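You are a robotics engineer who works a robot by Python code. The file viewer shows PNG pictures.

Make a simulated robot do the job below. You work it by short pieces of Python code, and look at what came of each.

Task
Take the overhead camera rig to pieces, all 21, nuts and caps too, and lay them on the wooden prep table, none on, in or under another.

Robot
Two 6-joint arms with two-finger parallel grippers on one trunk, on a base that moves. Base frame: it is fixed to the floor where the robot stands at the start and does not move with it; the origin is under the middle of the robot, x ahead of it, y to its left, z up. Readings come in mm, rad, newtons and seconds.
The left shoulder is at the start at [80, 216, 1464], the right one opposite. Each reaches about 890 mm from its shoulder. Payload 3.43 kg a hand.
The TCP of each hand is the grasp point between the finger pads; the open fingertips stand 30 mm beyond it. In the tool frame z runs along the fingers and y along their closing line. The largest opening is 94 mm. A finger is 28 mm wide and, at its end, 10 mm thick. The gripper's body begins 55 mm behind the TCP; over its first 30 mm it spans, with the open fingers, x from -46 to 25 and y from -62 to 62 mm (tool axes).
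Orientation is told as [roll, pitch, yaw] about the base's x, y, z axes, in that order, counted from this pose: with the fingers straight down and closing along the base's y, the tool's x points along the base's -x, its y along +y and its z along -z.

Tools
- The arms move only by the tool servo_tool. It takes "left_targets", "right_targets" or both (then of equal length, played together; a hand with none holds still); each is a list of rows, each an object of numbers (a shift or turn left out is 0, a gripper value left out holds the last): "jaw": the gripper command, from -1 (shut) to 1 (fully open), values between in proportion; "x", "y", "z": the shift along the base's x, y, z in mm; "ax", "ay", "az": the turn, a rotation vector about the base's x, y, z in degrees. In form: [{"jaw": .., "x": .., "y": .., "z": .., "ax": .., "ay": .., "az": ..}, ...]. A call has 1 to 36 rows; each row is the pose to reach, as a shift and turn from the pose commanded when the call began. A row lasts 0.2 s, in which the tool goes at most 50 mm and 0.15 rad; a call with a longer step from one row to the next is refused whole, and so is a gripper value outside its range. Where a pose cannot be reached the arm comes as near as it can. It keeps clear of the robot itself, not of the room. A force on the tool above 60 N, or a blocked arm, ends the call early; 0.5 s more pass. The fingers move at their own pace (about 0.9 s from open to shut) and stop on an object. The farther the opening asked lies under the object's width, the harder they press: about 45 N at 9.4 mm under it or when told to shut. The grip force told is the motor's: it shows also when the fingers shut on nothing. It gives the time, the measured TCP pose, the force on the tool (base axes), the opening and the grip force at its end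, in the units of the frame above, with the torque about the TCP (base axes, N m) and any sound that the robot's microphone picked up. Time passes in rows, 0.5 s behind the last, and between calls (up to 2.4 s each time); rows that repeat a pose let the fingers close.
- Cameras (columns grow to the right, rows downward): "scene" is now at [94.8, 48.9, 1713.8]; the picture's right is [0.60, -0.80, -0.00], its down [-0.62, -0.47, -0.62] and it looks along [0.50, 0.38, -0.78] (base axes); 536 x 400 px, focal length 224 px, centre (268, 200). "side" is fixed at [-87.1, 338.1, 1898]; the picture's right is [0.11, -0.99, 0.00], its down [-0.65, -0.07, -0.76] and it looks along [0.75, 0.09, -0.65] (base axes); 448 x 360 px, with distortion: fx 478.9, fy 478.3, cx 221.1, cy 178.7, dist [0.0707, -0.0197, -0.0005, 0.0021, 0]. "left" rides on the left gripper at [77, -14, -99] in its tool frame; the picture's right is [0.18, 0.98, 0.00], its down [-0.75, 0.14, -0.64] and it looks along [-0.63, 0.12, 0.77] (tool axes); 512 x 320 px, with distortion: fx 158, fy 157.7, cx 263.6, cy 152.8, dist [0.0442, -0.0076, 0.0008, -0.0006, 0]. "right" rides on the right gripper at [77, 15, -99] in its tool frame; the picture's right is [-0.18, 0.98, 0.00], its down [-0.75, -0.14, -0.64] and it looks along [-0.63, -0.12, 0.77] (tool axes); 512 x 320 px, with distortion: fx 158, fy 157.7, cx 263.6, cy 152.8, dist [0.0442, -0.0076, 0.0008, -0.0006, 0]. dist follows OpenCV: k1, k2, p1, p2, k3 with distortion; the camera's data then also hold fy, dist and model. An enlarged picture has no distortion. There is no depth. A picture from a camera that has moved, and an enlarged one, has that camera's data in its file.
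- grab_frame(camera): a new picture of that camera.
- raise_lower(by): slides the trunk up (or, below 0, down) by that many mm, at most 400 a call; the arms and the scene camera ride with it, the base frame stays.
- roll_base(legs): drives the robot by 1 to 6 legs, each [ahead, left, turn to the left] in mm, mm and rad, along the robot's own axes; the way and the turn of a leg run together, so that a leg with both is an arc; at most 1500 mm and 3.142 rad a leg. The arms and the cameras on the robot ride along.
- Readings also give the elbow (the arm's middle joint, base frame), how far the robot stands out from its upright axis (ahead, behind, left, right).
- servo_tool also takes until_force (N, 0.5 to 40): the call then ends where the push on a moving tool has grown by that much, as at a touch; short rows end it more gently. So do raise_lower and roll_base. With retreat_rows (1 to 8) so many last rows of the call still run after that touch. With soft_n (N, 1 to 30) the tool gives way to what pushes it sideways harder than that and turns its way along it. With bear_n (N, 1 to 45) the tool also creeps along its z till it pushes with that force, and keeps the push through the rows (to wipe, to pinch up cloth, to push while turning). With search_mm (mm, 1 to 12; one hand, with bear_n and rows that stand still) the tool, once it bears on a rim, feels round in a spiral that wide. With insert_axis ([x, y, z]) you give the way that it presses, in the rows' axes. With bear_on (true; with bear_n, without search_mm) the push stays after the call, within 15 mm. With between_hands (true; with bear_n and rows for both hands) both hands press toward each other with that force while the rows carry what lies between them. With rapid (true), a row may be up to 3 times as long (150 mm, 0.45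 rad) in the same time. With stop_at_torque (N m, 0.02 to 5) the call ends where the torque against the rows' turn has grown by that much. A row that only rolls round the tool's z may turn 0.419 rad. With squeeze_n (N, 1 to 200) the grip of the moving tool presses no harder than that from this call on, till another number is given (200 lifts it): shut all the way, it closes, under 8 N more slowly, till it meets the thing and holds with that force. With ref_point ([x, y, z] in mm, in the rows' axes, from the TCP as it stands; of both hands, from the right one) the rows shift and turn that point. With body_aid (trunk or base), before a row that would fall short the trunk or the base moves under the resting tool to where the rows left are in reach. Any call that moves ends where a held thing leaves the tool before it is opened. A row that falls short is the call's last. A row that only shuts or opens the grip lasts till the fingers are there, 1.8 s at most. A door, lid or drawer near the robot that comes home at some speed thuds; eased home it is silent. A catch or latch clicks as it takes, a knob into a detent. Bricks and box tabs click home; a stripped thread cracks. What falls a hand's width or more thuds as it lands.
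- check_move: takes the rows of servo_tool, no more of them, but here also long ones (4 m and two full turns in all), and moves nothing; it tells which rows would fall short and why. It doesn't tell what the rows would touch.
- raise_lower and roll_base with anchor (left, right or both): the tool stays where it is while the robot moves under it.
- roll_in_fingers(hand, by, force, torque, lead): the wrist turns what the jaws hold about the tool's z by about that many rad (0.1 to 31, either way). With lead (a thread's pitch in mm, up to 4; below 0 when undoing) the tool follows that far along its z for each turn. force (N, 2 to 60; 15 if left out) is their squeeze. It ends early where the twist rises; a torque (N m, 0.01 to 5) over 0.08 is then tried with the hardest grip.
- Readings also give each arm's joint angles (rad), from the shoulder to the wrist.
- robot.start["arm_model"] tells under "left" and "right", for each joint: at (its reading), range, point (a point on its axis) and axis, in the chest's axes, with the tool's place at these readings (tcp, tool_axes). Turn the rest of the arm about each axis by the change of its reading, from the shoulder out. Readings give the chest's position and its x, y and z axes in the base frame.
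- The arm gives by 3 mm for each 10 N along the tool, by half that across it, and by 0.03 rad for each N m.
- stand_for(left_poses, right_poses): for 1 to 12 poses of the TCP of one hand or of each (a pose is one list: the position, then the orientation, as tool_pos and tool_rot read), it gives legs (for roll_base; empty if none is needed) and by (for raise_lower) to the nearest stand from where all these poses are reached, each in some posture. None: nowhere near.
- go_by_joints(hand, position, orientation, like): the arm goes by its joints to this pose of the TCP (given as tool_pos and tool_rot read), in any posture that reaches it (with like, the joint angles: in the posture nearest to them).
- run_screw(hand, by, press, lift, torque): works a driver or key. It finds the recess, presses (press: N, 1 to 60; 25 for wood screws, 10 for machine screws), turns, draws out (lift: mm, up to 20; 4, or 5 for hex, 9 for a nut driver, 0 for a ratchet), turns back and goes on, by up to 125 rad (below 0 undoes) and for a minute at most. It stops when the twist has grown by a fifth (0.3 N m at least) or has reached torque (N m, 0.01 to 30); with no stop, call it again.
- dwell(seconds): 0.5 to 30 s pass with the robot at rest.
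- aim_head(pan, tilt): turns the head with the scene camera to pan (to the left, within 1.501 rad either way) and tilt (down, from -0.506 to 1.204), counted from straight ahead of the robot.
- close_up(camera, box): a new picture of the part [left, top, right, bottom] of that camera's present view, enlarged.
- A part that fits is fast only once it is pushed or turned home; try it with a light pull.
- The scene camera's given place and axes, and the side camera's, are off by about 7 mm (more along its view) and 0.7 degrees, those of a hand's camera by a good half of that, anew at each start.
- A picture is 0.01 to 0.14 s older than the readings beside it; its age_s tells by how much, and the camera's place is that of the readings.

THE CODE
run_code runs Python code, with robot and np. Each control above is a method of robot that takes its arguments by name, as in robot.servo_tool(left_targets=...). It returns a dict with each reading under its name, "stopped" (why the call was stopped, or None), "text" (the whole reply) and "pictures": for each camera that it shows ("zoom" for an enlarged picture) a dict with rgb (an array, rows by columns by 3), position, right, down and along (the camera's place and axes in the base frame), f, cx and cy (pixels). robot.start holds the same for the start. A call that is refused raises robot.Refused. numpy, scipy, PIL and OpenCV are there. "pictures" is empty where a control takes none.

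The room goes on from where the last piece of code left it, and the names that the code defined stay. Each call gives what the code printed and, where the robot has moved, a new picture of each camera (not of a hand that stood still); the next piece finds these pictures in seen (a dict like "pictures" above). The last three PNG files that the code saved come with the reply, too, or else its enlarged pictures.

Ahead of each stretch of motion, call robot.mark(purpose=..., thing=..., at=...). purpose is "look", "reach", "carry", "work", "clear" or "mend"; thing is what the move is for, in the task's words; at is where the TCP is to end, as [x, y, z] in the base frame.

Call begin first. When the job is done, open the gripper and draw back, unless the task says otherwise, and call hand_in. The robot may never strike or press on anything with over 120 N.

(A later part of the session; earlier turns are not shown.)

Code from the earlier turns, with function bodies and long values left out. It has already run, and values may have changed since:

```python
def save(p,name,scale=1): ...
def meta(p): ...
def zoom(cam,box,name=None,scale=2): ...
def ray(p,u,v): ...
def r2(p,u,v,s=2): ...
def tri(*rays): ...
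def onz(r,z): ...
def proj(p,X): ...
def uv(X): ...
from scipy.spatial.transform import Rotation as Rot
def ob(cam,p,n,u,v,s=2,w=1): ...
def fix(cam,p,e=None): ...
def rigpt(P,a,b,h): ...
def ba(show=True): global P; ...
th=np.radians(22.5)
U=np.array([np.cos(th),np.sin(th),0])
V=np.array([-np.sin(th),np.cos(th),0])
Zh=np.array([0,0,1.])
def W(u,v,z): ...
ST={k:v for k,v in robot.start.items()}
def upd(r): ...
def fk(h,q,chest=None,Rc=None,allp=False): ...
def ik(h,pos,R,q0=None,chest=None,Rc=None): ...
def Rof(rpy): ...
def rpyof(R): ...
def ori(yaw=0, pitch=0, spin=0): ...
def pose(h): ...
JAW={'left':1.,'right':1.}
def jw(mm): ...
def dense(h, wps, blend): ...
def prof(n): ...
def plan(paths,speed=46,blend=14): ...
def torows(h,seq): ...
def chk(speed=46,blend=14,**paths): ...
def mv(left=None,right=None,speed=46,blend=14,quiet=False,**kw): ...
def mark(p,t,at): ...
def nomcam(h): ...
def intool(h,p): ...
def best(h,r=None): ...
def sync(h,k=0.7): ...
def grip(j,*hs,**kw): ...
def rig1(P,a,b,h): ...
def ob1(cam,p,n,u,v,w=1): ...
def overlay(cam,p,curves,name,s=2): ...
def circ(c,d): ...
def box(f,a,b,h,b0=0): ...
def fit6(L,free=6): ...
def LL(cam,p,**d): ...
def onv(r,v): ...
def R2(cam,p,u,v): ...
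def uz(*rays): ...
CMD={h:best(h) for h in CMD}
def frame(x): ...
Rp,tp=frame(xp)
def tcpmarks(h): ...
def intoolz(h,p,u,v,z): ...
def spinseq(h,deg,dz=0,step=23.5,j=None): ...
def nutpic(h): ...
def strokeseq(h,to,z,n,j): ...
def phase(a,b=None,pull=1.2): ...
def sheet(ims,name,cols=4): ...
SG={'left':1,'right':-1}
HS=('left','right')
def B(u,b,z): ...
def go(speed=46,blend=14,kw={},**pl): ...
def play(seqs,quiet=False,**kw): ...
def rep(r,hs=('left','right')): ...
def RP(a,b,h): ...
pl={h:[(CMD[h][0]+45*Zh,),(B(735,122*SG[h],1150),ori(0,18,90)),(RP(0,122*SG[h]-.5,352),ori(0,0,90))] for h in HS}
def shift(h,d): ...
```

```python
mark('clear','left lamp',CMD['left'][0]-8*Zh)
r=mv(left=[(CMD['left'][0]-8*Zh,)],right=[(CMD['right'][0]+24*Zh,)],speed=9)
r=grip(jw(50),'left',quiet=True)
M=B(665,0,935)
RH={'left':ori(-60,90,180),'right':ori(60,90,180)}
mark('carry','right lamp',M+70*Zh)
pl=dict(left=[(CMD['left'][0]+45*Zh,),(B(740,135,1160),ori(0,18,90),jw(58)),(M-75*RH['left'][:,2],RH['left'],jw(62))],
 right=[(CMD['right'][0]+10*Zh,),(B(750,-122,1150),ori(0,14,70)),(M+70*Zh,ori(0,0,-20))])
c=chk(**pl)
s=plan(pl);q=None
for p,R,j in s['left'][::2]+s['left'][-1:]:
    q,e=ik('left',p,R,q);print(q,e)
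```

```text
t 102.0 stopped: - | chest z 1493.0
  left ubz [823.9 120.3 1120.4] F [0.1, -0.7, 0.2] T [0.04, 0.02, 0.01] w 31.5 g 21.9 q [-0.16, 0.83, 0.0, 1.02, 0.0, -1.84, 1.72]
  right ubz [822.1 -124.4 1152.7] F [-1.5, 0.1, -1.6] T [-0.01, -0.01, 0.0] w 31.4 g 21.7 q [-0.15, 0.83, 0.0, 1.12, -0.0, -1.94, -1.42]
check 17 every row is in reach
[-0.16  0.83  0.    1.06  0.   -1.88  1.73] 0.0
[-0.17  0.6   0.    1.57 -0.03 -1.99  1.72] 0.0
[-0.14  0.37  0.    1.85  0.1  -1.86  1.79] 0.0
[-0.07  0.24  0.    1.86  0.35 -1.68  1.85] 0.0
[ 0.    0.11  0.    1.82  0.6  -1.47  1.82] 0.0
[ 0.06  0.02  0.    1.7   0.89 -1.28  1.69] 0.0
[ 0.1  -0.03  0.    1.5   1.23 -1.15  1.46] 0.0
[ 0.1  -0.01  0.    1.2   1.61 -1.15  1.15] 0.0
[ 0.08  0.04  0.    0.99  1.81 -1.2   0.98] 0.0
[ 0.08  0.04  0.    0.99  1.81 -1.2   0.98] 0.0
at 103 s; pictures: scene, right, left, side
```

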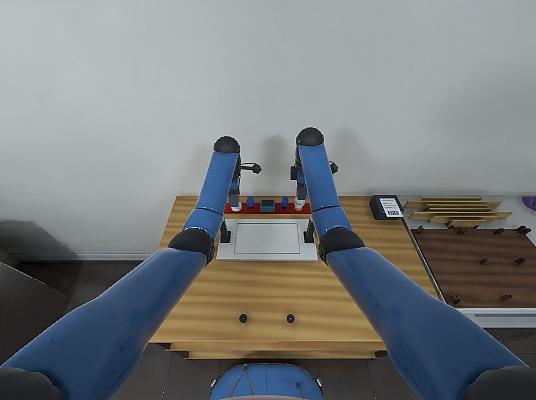

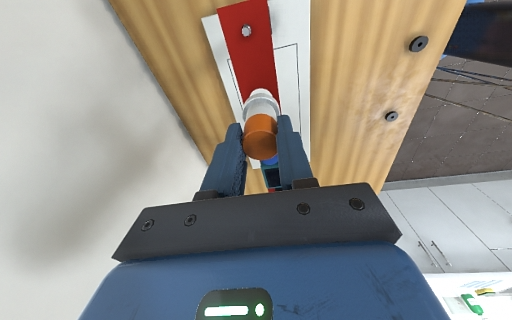

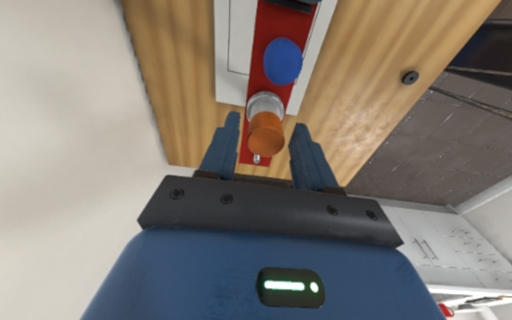

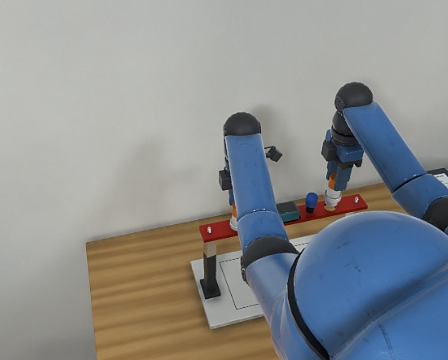

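```python
from scipy.spatial import cKDTree
def boxpts(x0,x1,y0,y1,z0,z1,d=7):
    g=[np.linspace(a,b,max(2,int(abs(b-a)/d)+1)) for a,b in((x0,x1),(y0,y1),(z0,z1))]
    A=np.stack(np.meshgrid(*g,indexing='ij'),-1);m=np.ones(A.shape[:3],bool);m[1:-1,1:-1,1:-1]=False;return A[m]
def cylpts(d,z0,z1):
    t=np.linspace(0,2*np.pi,max(8,int(d/2.2)),endpoint=False)
    return np.array([[d/2*np.cos(a),d/2*np.sin(a),z] for z in np.linspace(z0,z1,max(2,int(abs(z1-z0)/7)+1)) for a in t]+[[0,0,z0],[0,0,z1]])
def handpts(h,j):
    w=max((j+1)*47,HELDW[h])/2;s=-1 if h=='left' else 1
    L=[boxpts(-14,14,k*w,k*(w+10),10,30) for k in(1,-1)]+[boxpts(-14,14,k*w,k*(w+18),-55,10) for k in(1,-1)]
    L+=[boxpts(-26,26,-62,62,-115,-55),boxpts(-50,-26,-22,22,-115,-70),boxpts(62,105,s*14-20,s*14+20,-135,-88),boxpts(30,70,s*8-10,s*8+10,-135,-110),cylpts(90,-150,-115),cylpts(110,-255,-150)]
    if HELD[h] is not None: L.append(HELD[h])
    return np.vstack(L)
HELD={'left':None,'right':np.vstack([cylpts(32,8,95),cylpts(42,65,75)])};HELDW={'left':0,'right':32}
def atrig(A,b=0): return (A+[0,b,0])@Rp.T+tp
OBJ={'plate':atrig(boxpts(-110,110,-225,225,0,14,12)),'beam':atrig(boxpts(-24,24,-215,215,230,240)),'camera':atrig(boxpts(-20,20,-29,29,240,268)),'lampL':atrig(np.vstack([cylpts(32,240,307),cylpts(42,240,250)]),122)}
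for k,s in(('L',1),('R',-1)):
    OBJ['mic'+k]=atrig(cylpts(28,240,298),66*s);OBJ['post'+k]=atrig(boxpts(-12,12,-12,12,14,252),195*s)
def clear(s,skip=()):
    names=[k for k in OBJ if k not in skip];T=cKDTree(np.vstack([OBJ[k] for k in names]));lab=np.concatenate([[k]*len(OBJ[k]) for k in names])
    n=len(next(iter(s.values())));out={}
    for i in range(n):
        C={}
        for h in HS:
            p,R,j=s[h][i] if h in s else (*CMD[h],JAW[h]);C[h]=handpts(h,j)@R.T+p
        for h in s:
            d,k=T.query(C[h]);m=d.argmin();out[h]=min(out.get(h,(1e9,)),(round(float(d[m])),i,str(lab[k[m]])))
            out[h+' table']=min(out.get(h+' table',(1e9,)),(round(float(C[h][:,2].min()-804)),i))
        out['hands']=min(out.get('hands',(1e9,)),(round(float(cKDTree(C['left']).query(C['right'])[0].min())),i))
    print('clearances',n,out);return out
o=clear(plan(pl))
if o['hands'][0]>15: r=go(**pl)
z=zoom('left',[170,70,360,200],'a.png');z=zoom('scene',[200,200,320,290],'b.png');z=zoom('right',[180,50,350,170],'c.png')
```

```text
clearances 17 {'left': (9, 0, 'lampL'), 'left table': (76, 16), 'right': (17, 2, 'beam'), 'right table': (106, 16), 'hands': (34, 16)}
t 106.5 stopped: - | chest z 1493.0
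  left ubz [629.3 64.1 934.9] F [-0.2, -0.6, 0.3] T [-0.01, 0.04, 0.0] w 61.4 g 0.0 q [0.08, 0.04, 0.0, 0.98, 1.82, -1.2, 0.97]
  right ubz [663.8 -0.7 1005.4] F [0.2, 0.2, -0.8] T [0.0, 0.04, 0.04] w 31.4 g 22.2 q [-0.45, 0.38, 0.0, 1.43, -0.0, -1.81, 0.81]
at 107 s; pictures: scene, right, left, side, a.png, b.png, c.png
```

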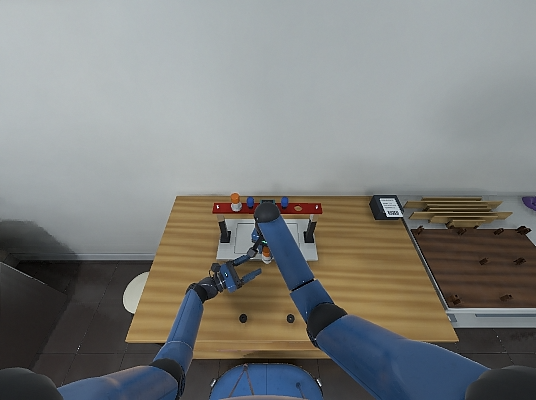

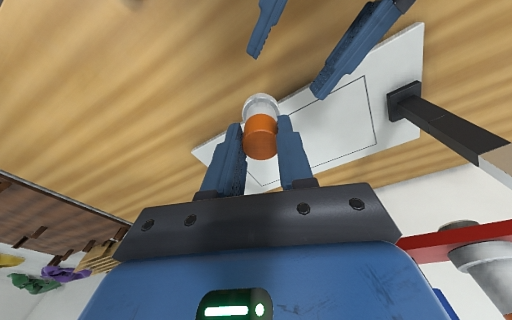

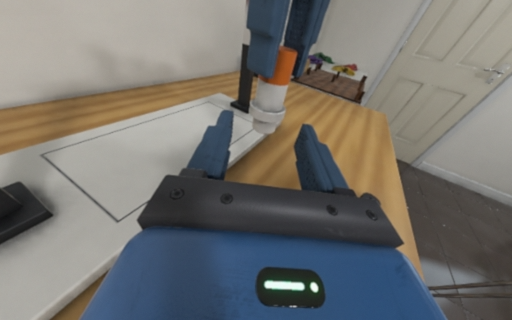

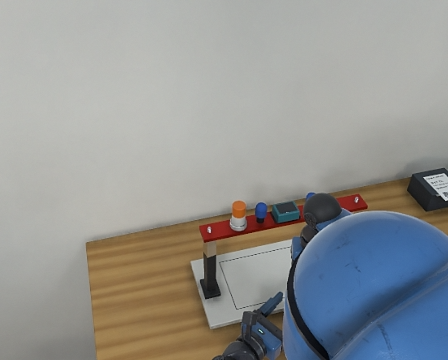

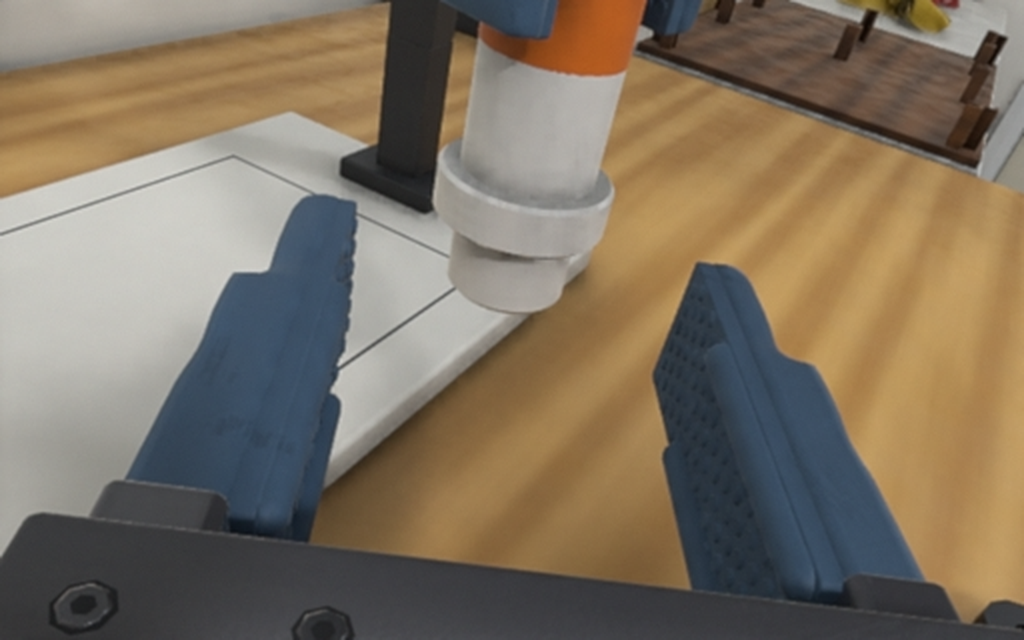

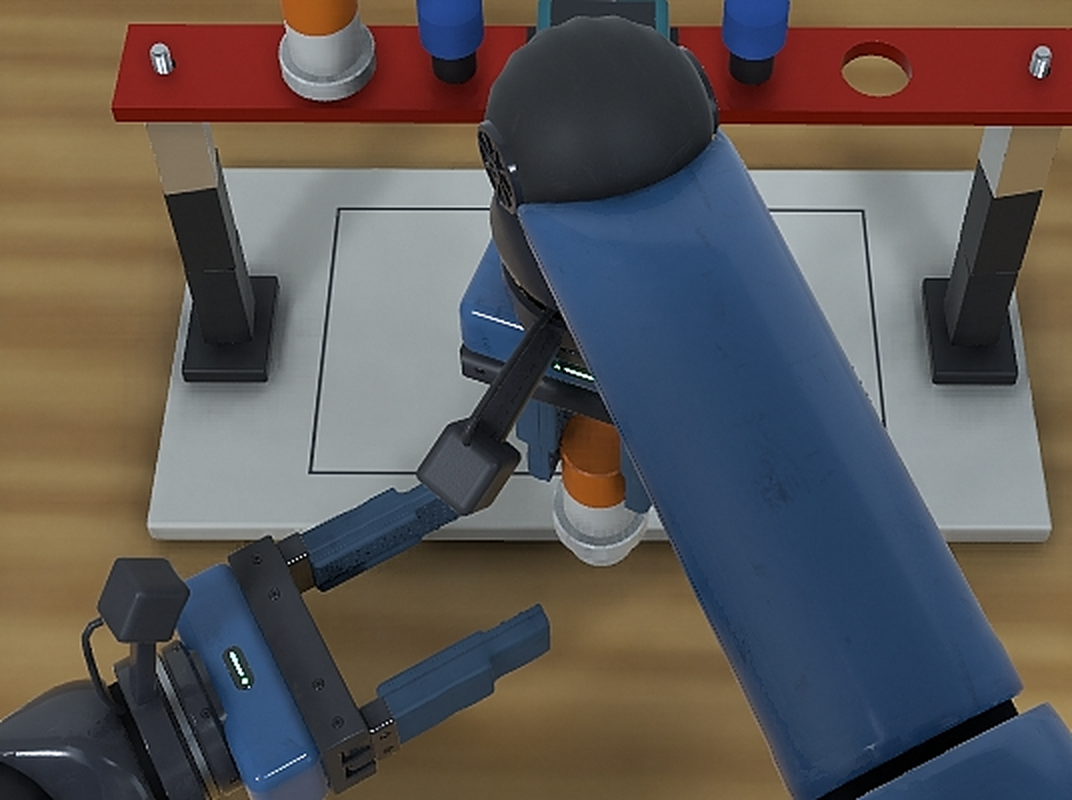

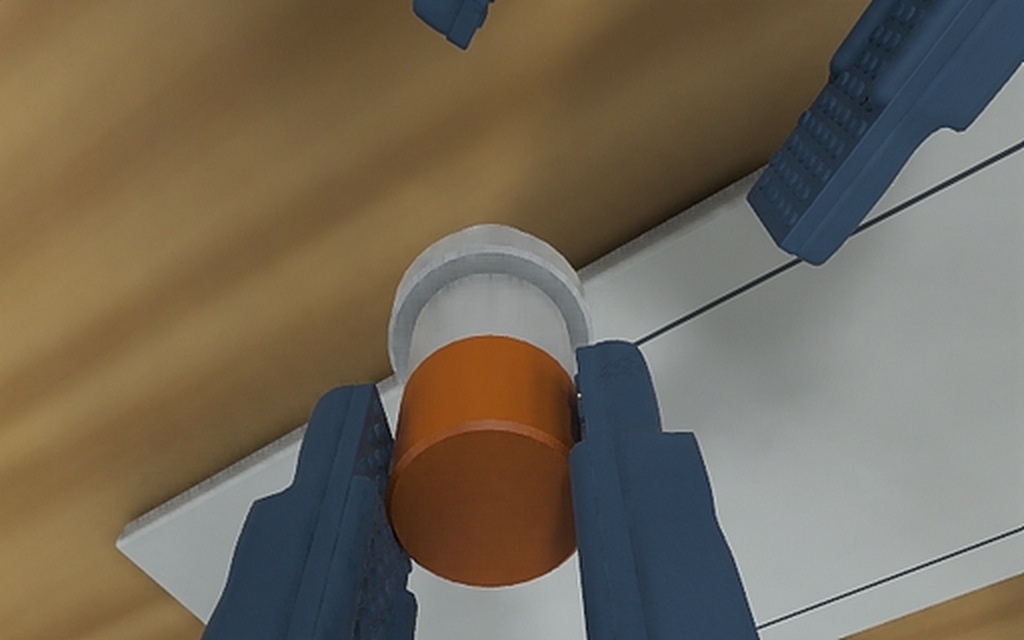

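```python
zl=zoom('left',[170,70,360,200]);t,R=best('right')
X=tri(R2('left',zl,524,205),(t,R[:,2]));print(uv(X[0])+[0,45.1,0],X[1])
mark('reach','right lamp',M-17*RH['left'][:,2])
shift('left',1.5*U)
r=go(speed=25,left=[(M-17*RH['left'][:,2]-0.5*U,)])
r=grip(-1,'left',squeeze_n=40)
mark('work','orange lamp cap',CMD['right'][0]+5*Zh)
r=mv(right=[(CMD['right'][0]+6*Zh,)],speed=1.5,until_force=5)
z=zoom('left',[190,20,350,170],'a.png')
```

```text
[663.5  -1.  929.5] [1.0, 1.0]
t 107.8 stopped: - | chest z 1493.1
  left ubz [658.1 15.3 935.3] F [-0.0, -0.5, -0.2] T [0.0, 0.03, -0.02] w 61.4 g 0.1 q [-0.08, 0.14, 0.0, 0.85, 1.93, -1.08, 0.9]
t 109.0 stopped: - | chest z 1493.1
  left ubz [657.5 13.4 935.2] F [-3.5, -0.4, 0.5] T [0.02, -0.05, -0.04] w 40.7 g 39.8 q [-0.08, 0.14, 0.0, 0.85, 1.93, -1.08, 0.9]
  >> ['left_mean force: [-0.94, -1.12, 0.13]', 'right_mean force: [0.86, 1.34, -0.81]']
t 110.4 stopped: stopped in row 5 (right hand): the force on the tool changed by as much as was asked; the commanded pose now lies on the row's line, as far along as t | chest z 1493.1
  right ubz [663.3 -0.5 1007.5] F [1.3, 0.2, -1.5] T [0.02, -0.02, -0.01] w 31.4 g 21.9 q [-0.45, 0.38, 0.0, 1.44, -0.0, -1.81, 0.81]
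at 110 s; pictures: scene, left, side, a.png
```

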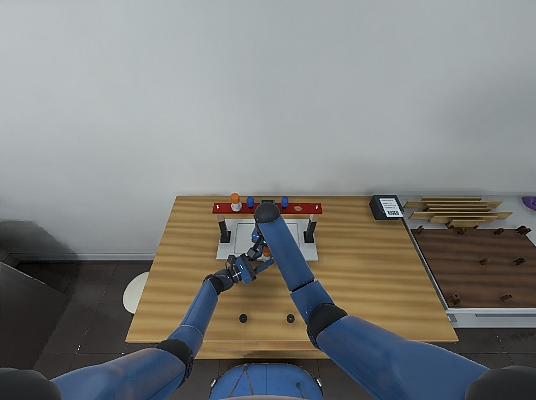

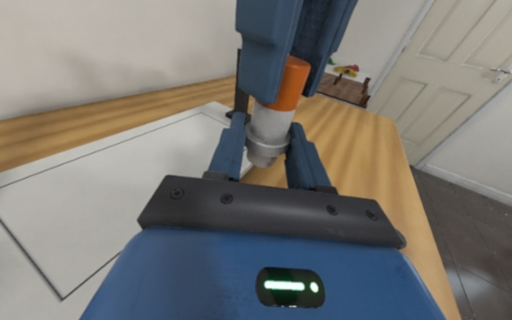

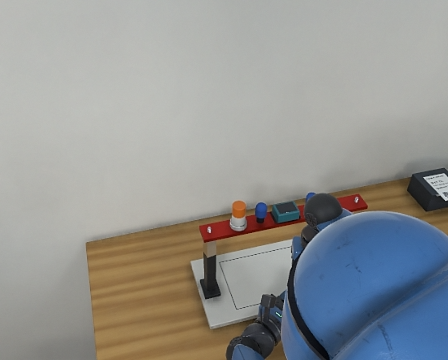

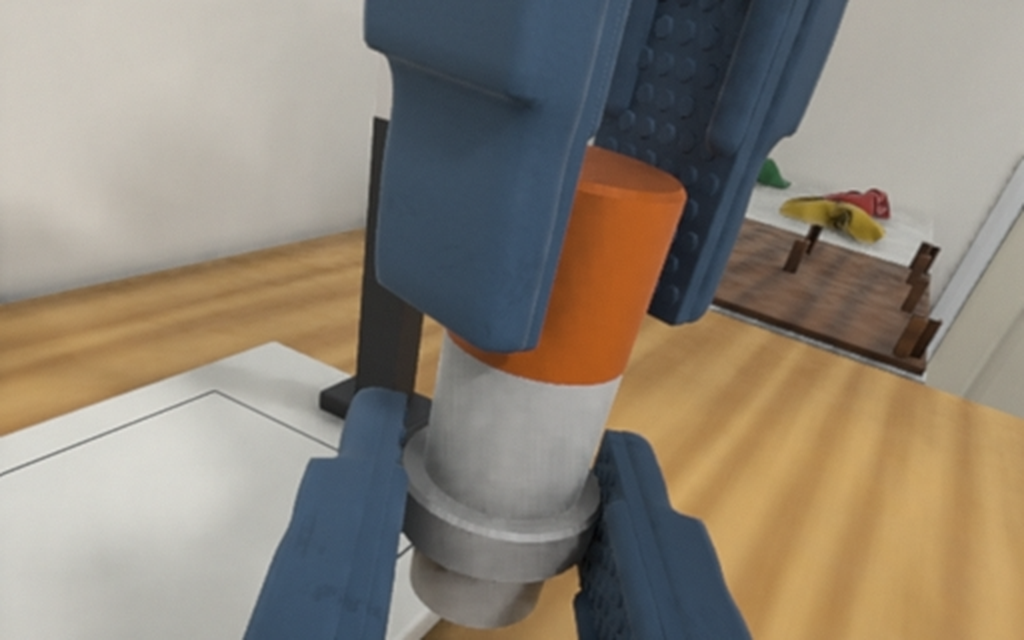

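```python
mark('work','orange lamp cap',CMD['right'][0])
r=play({'right':spinseq('right',210,1.2)},stop_at_torque=0.7,squeeze_n=40);rep(r,['left'])
z=zoom('left',[220,70,320,170],'a.png')
```

```text
t 113.0 stopped: - | chest z 1493.1
  right ubz [666.1 0.1 1009.2] F [4.4, -0.3, -0.1] T [0.06, -0.17, 0.0] w 30.8 g 32.9 q [-0.45, 0.39, 0.0, 1.44, -0.0, -1.82, -2.86]
  >> ['heard: pop']
t 113.0 stopped: - | chest z 1493.1
  left ubz [655.7 12.9 935.7] F [-4.4, 0.1, 0.5] T [0.09, -0.17, -0.03] w 40.4 g 39.8 q [-0.08, 0.14, 0.0, 0.85, 1.93, -1.09, 0.89]
  >> ['heard: pop']
at 113 s; pictures: scene, right, side, a.png
```

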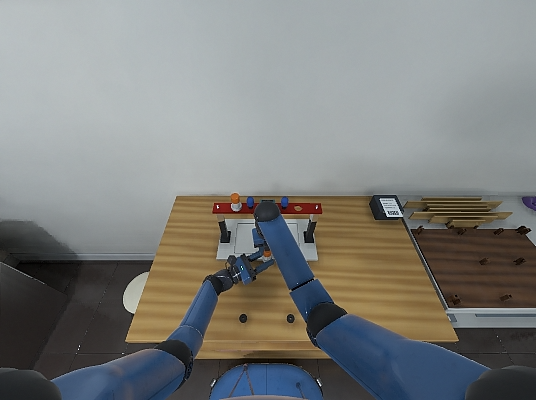

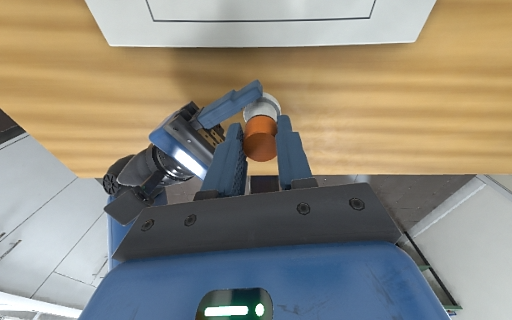

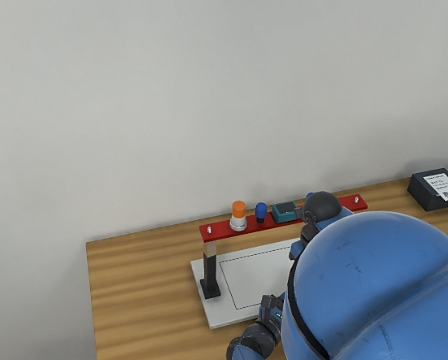

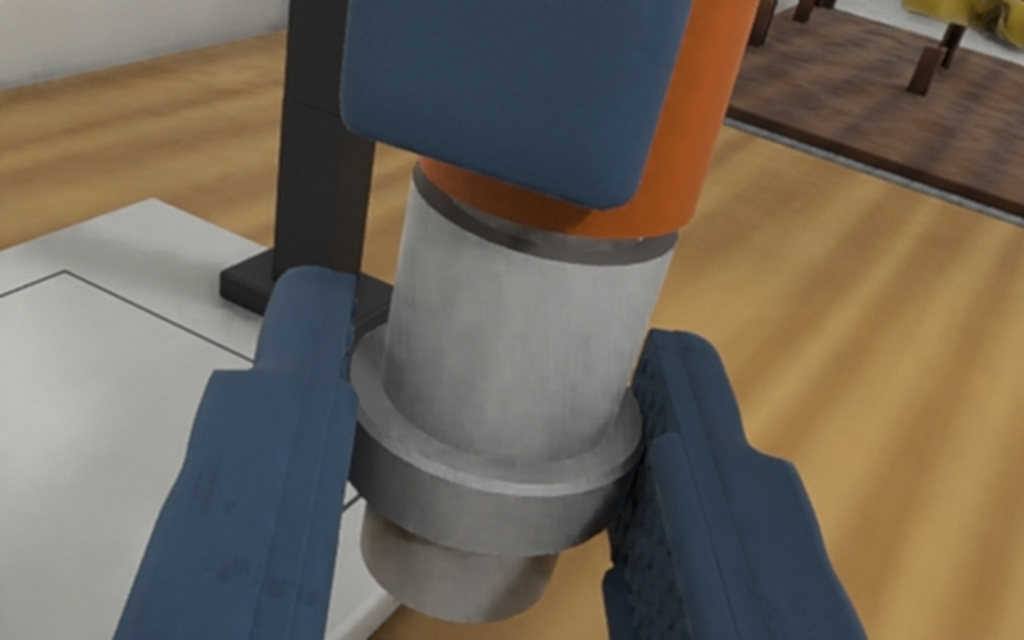

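```python
mark('work','orange lamp cap',CMD['right'][0]+30*Zh)
r=mv(right=[(CMD['right'][0]+4*Zh+1.5*U,),(CMD['right'][0]+32*Zh+1.5*U,)],speed=5,blend=2,until_force=10);rep(r,['left'])
z=zoom('left',[200,20,340,170],'a.png')
```

```text
t 115.1 stopped: - | chest z 1493.1
  right ubz [664.8 0.7 1041.3] F [-0.2, 0.3, -0.1] T [0.06, -0.03, -0.02] w 30.8 g 33.5 q [-0.45, 0.4, 0.0, 1.5, -0.0, -1.91, -2.86]
t 115.1 stopped: - | chest z 1493.1
  left ubz [657.9 12.5 935.2] F [0.1, -0.7, 0.0] T [-0.02, 0.0, 0.0] w 40.4 g 39.4 q [-0.08, 0.14, 0.0, 0.85, 1.93, -1.09, 0.89]
at 115 s; pictures: scene, right, side, a.png
```

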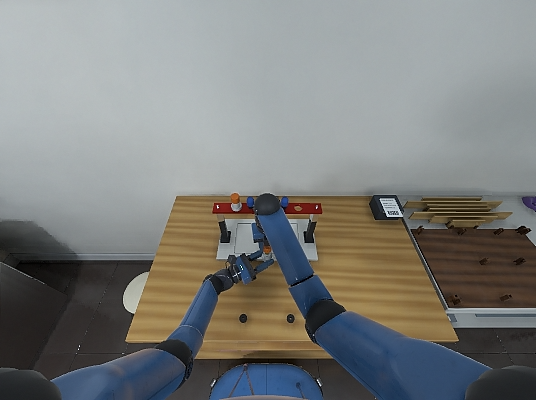

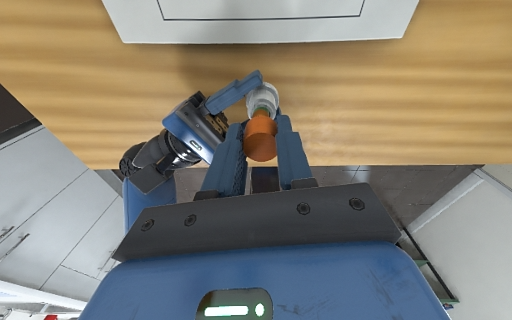

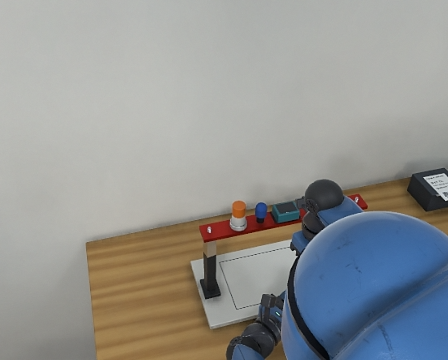

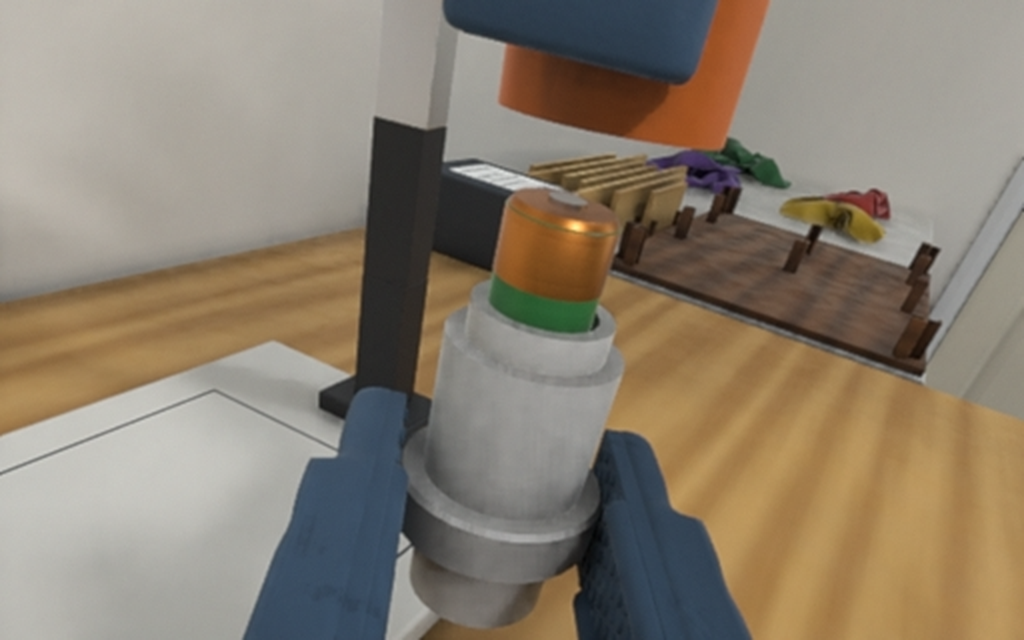

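```python
HELD['right']=cylpts(32,8,35)
def lampheld(top): 
    A=np.vstack([cylpts(32,-25,top),cylpts(42,-5,5)]);return np.c_[A[:,2],A[:,1],A[:,0]+17]
HELD['left']=lampheld(58);HELDW['left']=41
def go(speed=46,blend=14,kw={},skip=(),minc=6,**pl):
    s=plan(pl,speed,blend);n=len(next(iter(s.values())));k=int(np.ceil(n/36))
    if minc is not None:
        o=clear(s,skip)
        if min(o[h][0] for h in s)<minc: raise RuntimeError('too near')
    c=robot.check_move(**{h+'_targets':torows(h,q[::-1][::k][::-1]) for h,q in s.items()})
    if 'every row' not in c['text']: raise RuntimeError(c['text'])
    r=play(s,**kw)
    if r['stopped'] and 'until_force' not in kw: raise RuntimeError(r['stopped'])
    return r
def touch(*hs,d=12,f=2): return mv(**{h:[(CMD[h][0]-d*Zh,)] for h in hs},speed=2.2,until_force=f)
def attable(A,u,b): return A@Rot.from_euler('z',th).as_matrix().T+B(u,b,804)
OBJ['nutL']=attable(cylpts(30,0,15),480,90);OBJ['nutR']=attable(cylpts(30,0,15),480,-90)
BL1=zoom('left',[200,20,340,170])
mark('carry','orange lamp cap',B(480,-170,838))
r=go(right=[(B(645,-65,1040),ori(0,0,172)),(B(480,-170,885),ori(0,0,120)),(B(480,-170,843),)])
r=touch('right')
BS=zoom('scene',[243,235,293,275],'a.png')
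```

```text
clearances 12 {'right': (42, 11, 'nutR'), 'right table': (4, 11), 'hands': (12, 0)}
t 118.0 stopped: - | chest z 1493.1
  right ubz [478.1 -169.9 843.4] F [-0.0, -0.3, -0.9] T [-0.01, 0.04, 0.01] w 30.8 g 32.9 q [-0.17, -0.25, 0.0, 1.67, 0.0, -1.42, -1.92]
t 119.7 stopped: stopped in row 6 (right hand): the force on the tool changed by as much as was asked; the commanded pose now lies on the row's line, as far along as t | chest z 1493.1
  right ubz [476.5 -170.6 836.9] F [0.7, 0.5, -0.6] T [-0.02, 0.01, 0.0] w 30.8 g 33.0 q [-0.17, -0.24, 0.0, 1.64, 0.0, -1.4, -1.92]
at 120 s; pictures: scene, right, side, a.png
```

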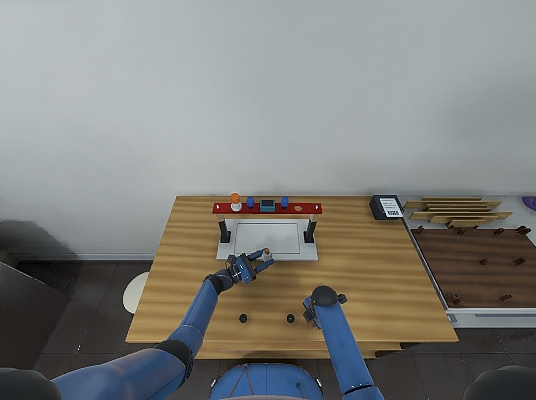

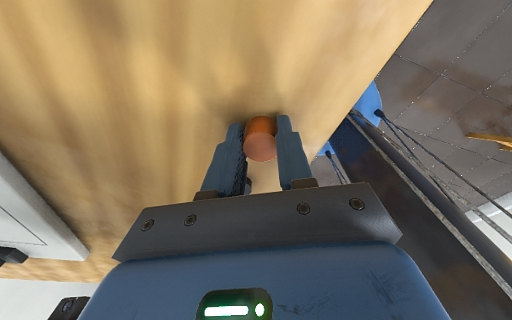

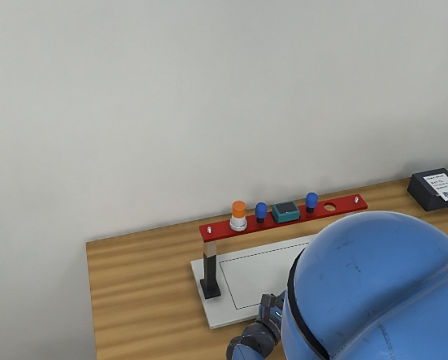

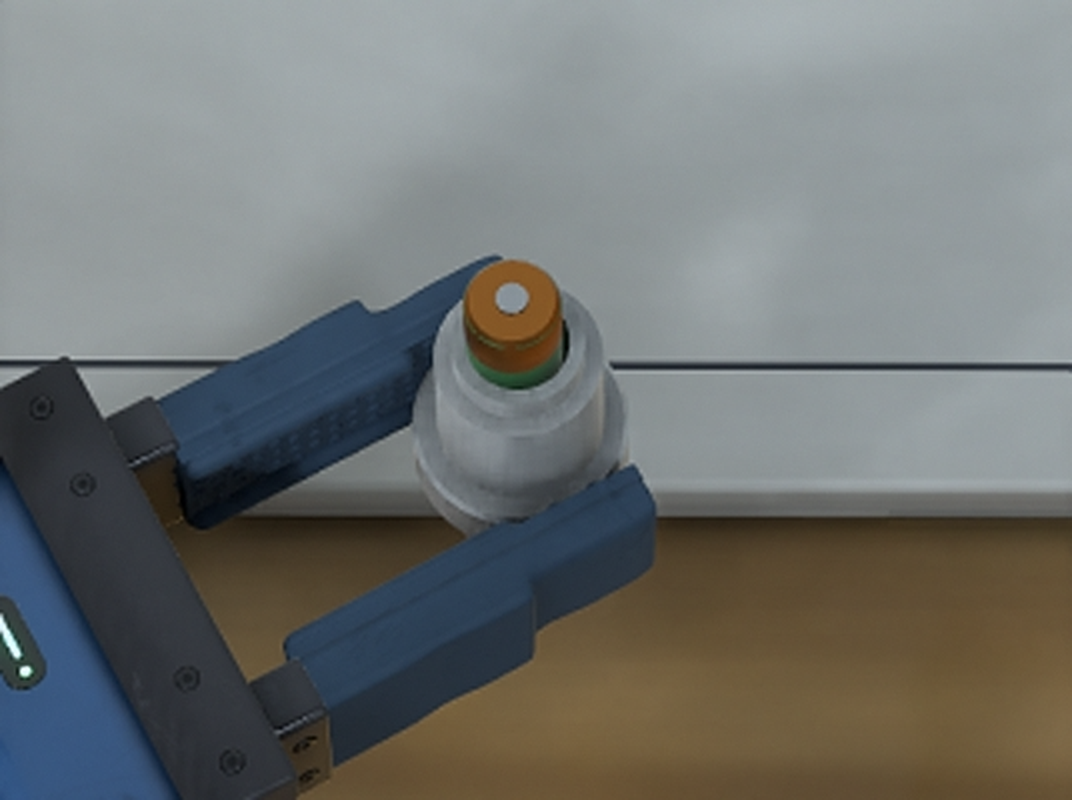

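```python
X=tri(R2('left',BL1,566,197),R2('scene',BS,511,298));print('battery top',uv(X[0])+[0,45.1,0],X[1]);BT=X[0]
overlay('left',BL1,[circ(BT-1*Zh,18),circ(BT-19*Zh-1*V,26),circ(BT-26*Zh-V,32)],'a.png')
mark('clear','orange lamp cap',CMD['right'][0]+40*Zh)
r=grip(jw(44),'right',quiet=True);HELD['right']=None;HELDW['right']=0
mark('reach','battery',BT+15*Zh)
r=go(right=[(CMD['right'][0]+45*Zh,),(BT+60*Zh-25*U-30*V,ori(0,0,38),jw(36)),(BT+45*Zh,ori(0,0,30))])
OBJ['capR']=attable(cylpts(32,0,27),477,-170)
z=zoom('right',[190,70,340,170]);overlay('right',z,tcpmarks('right')+[circ(BT,18)],'b.png')
```

```text
battery top [6.655e+02 8.000e-01 9.920e+02] [0.5, 0.5]
clearances 14 {'right': (41, 0, 'nutR'), 'right table': (17, 0), 'hands': (14, 13)}
t 123.7 stopped: - | chest z 1493.1
  right ubz [662.5 -0.1 1037.7] F [-0.1, 0.7, 0.8] T [-0.02, -0.01, 0.02] w 34.7 g 0.0 q [-0.45, 0.4, 0.0, 1.51, 0.0, -1.9, -0.07]
at 124 s; pictures: scene, right, side, a.png, b.png
```

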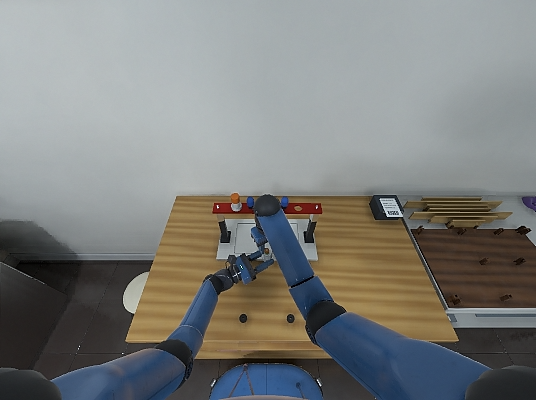

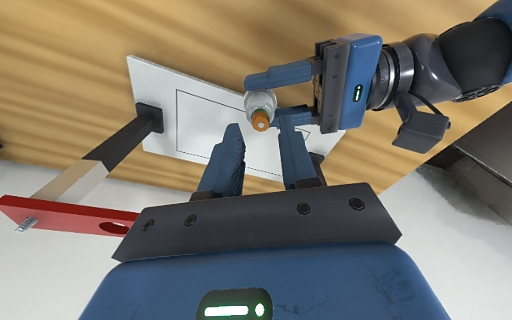

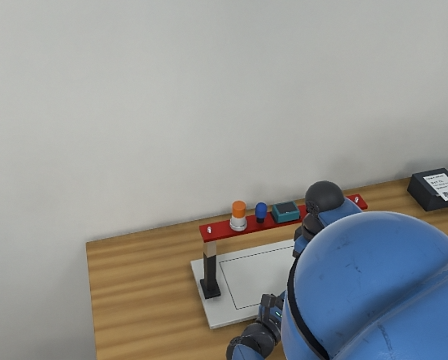

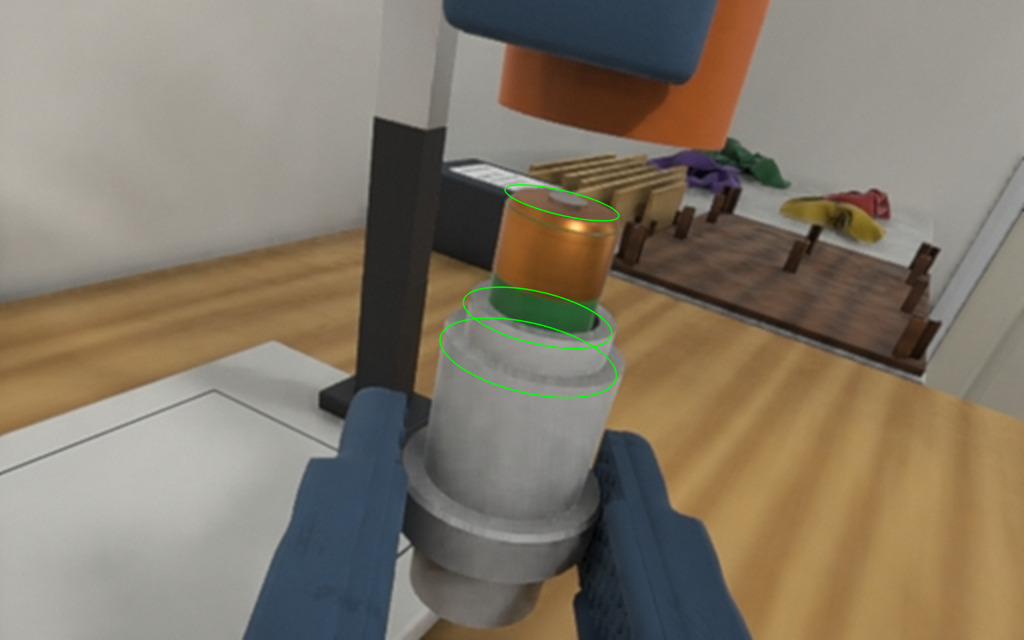

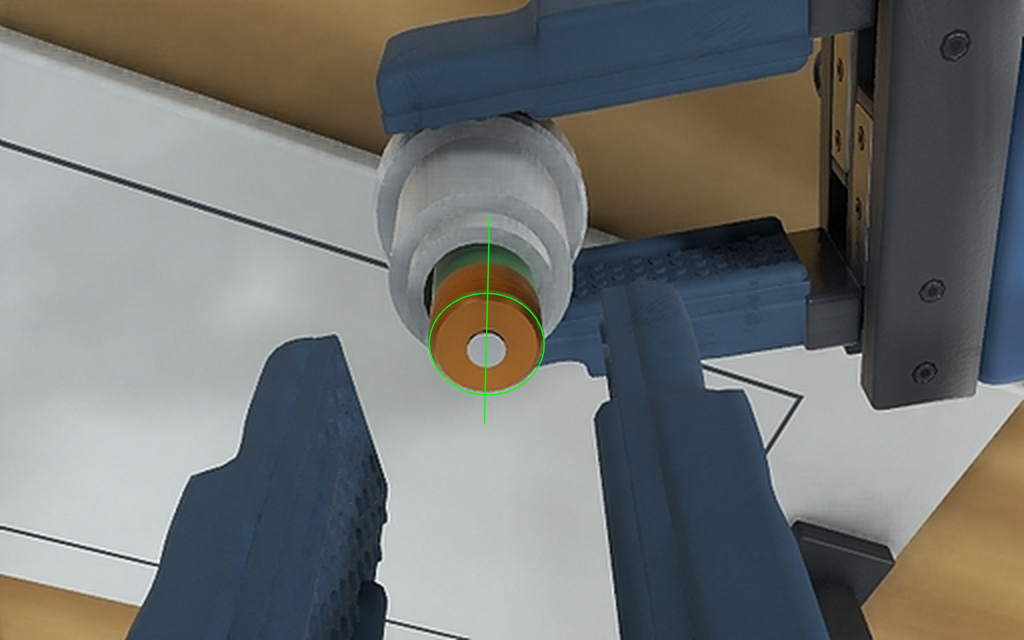

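```python
shift('right',2.5*U+.7*V)
r=go(speed=18,right=[(BT+14.5*Zh,)])
r=grip(-1,'right',squeeze_n=20)
mark('work','battery',CMD['right'][0]+50*Zh)
r=mv(right=[(CMD['right'][0]+50*Zh,)],speed=6,until_force=8)
BL2=zoom('left',[200,0,340,170],'a.png')
```

```text
clearances 2 {'right': (82, 1, 'beam'), 'right table': (172, 1), 'hands': (2, 1)}
t 124.5 stopped: - | chest z 1493.1
  right ubz [666.0 -0.6 1007.8] F [-0.1, -0.2, -0.4] T [-0.01, 0.0, -0.03] w 34.7 g 0.1 q [-0.45, 0.39, 0.0, 1.42, 0.0, -1.81, -0.07]
t 126.2 stopped: - | chest z 1493.1
  right ubz [666.4 -0.4 1008.2] F [-1.4, -0.4, 0.5] T [-0.03, 0.03, 0.01] w 16.5 g 17.6 q [-0.45, 0.39, 0.0, 1.42, -0.0, -1.81, -0.07]
  >> ['left_mean force: [0.19, -0.05, 0.19]', 'right_mean force: [-0.3, -0.27, 0.52]']
t 129.1 stopped: - | chest z 1493.1
  right ubz [665.4 1.6 1056.3] F [0.7, 0.0, -1.0] T [0.02, 0.02, 0.0] w 16.5 g 18.0 q [-0.45, 0.42, 0.0, 1.54, -0.0, -1.95, -0.07]
at 129 s; pictures: scene, right, side, a.png
```

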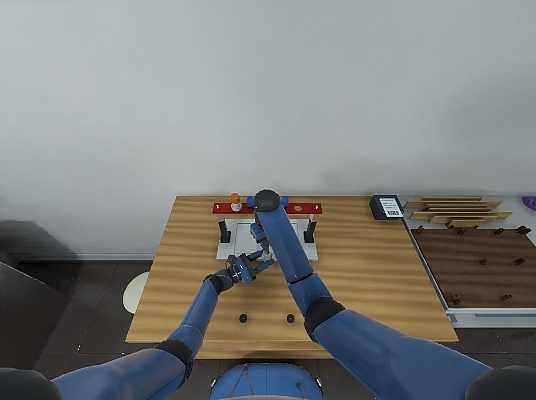

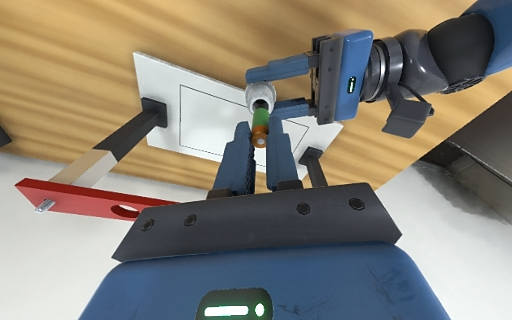

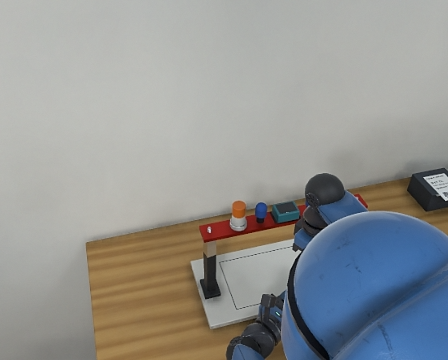

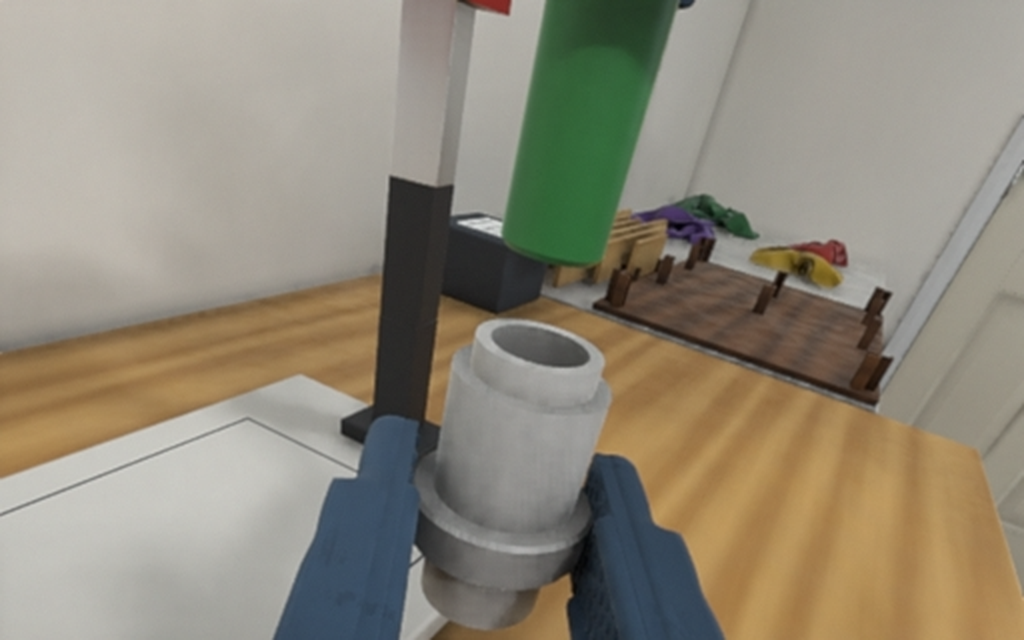

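```python
HELD['right']=cylpts(17,15,65);HELDW['right']=17;HELD['left']=lampheld(40)
mark('carry','battery and lamp body',B(480,-250,867))
r=go(right=[(B(640,-70,1045),ori(0,0,15)),(B(480,-250,915),ori(0,0,-60)),(B(480,-250,873),)],
     left=[(B(600,80,925),ori(-45,50,115)),(B(575,140,885),ori(0,0,0)),(B(575,140,846),)])
r=touch('right');r=touch('left')
z=zoom('right',[190,60,340,170],'a.png');z=zoom('left',[180,60,350,190],'b.png');z=zoom('scene',[205,265,335,345],'c.png')
```

```text
clearances 23 {'right': (45, 22, 'capR'), 'right table': (4, 22), 'left': (50, 22, 'nutL'), 'left table': (4, 22), 'hands': (16, 0)}
t 134.1 stopped: - | chest z 1493.1
  right ubz [480.6 -249.9 873.7] F [0.6, 0.1, 0.0] T [-0.03, 0.0, -0.03] w 16.5 g 17.8 q [0.14, -0.26, 0.0, 1.78, 0.0, -1.52, 0.91]
  left ubz [575.5 139.0 847.9] F [-0.5, -1.0, -0.8] T [0.02, -0.02, -0.02] w 40.4 g 39.6 q [-0.22, 0.04, 0.0, 1.39, 0.0, -1.44, 0.2]
t 136.1 stopped: stopped in row 7 (right hand): the force on the tool changed by as much as was asked; the commanded pose now lies on the row's line, as far along as t | chest z 1493.1
  right ubz [480.2 -248.8 864.4] F [-0.8, -0.4, 0.7] T [-0.01, 0.06, -0.01] w 16.5 g 17.3 q [0.14, -0.26, 0.0, 1.74, 0.0, -1.49, 0.92]
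t 138.1 stopped: stopped in row 8 (left hand): the force on the tool changed by as much as was asked; the commanded pose now lies on the row's line, as far along as th | chest z 1493.1
  left ubz [575.0 139.2 836.9] F [1.2, 0.5, 0.4] T [-0.03, -0.01, -0.04] w 40.4 g 39.6 q [-0.22, 0.05, 0.0, 1.35, 0.0, -1.41, 0.2]
at 138 s; pictures: scene, right, left, side, a.png, b.png, c.png
```

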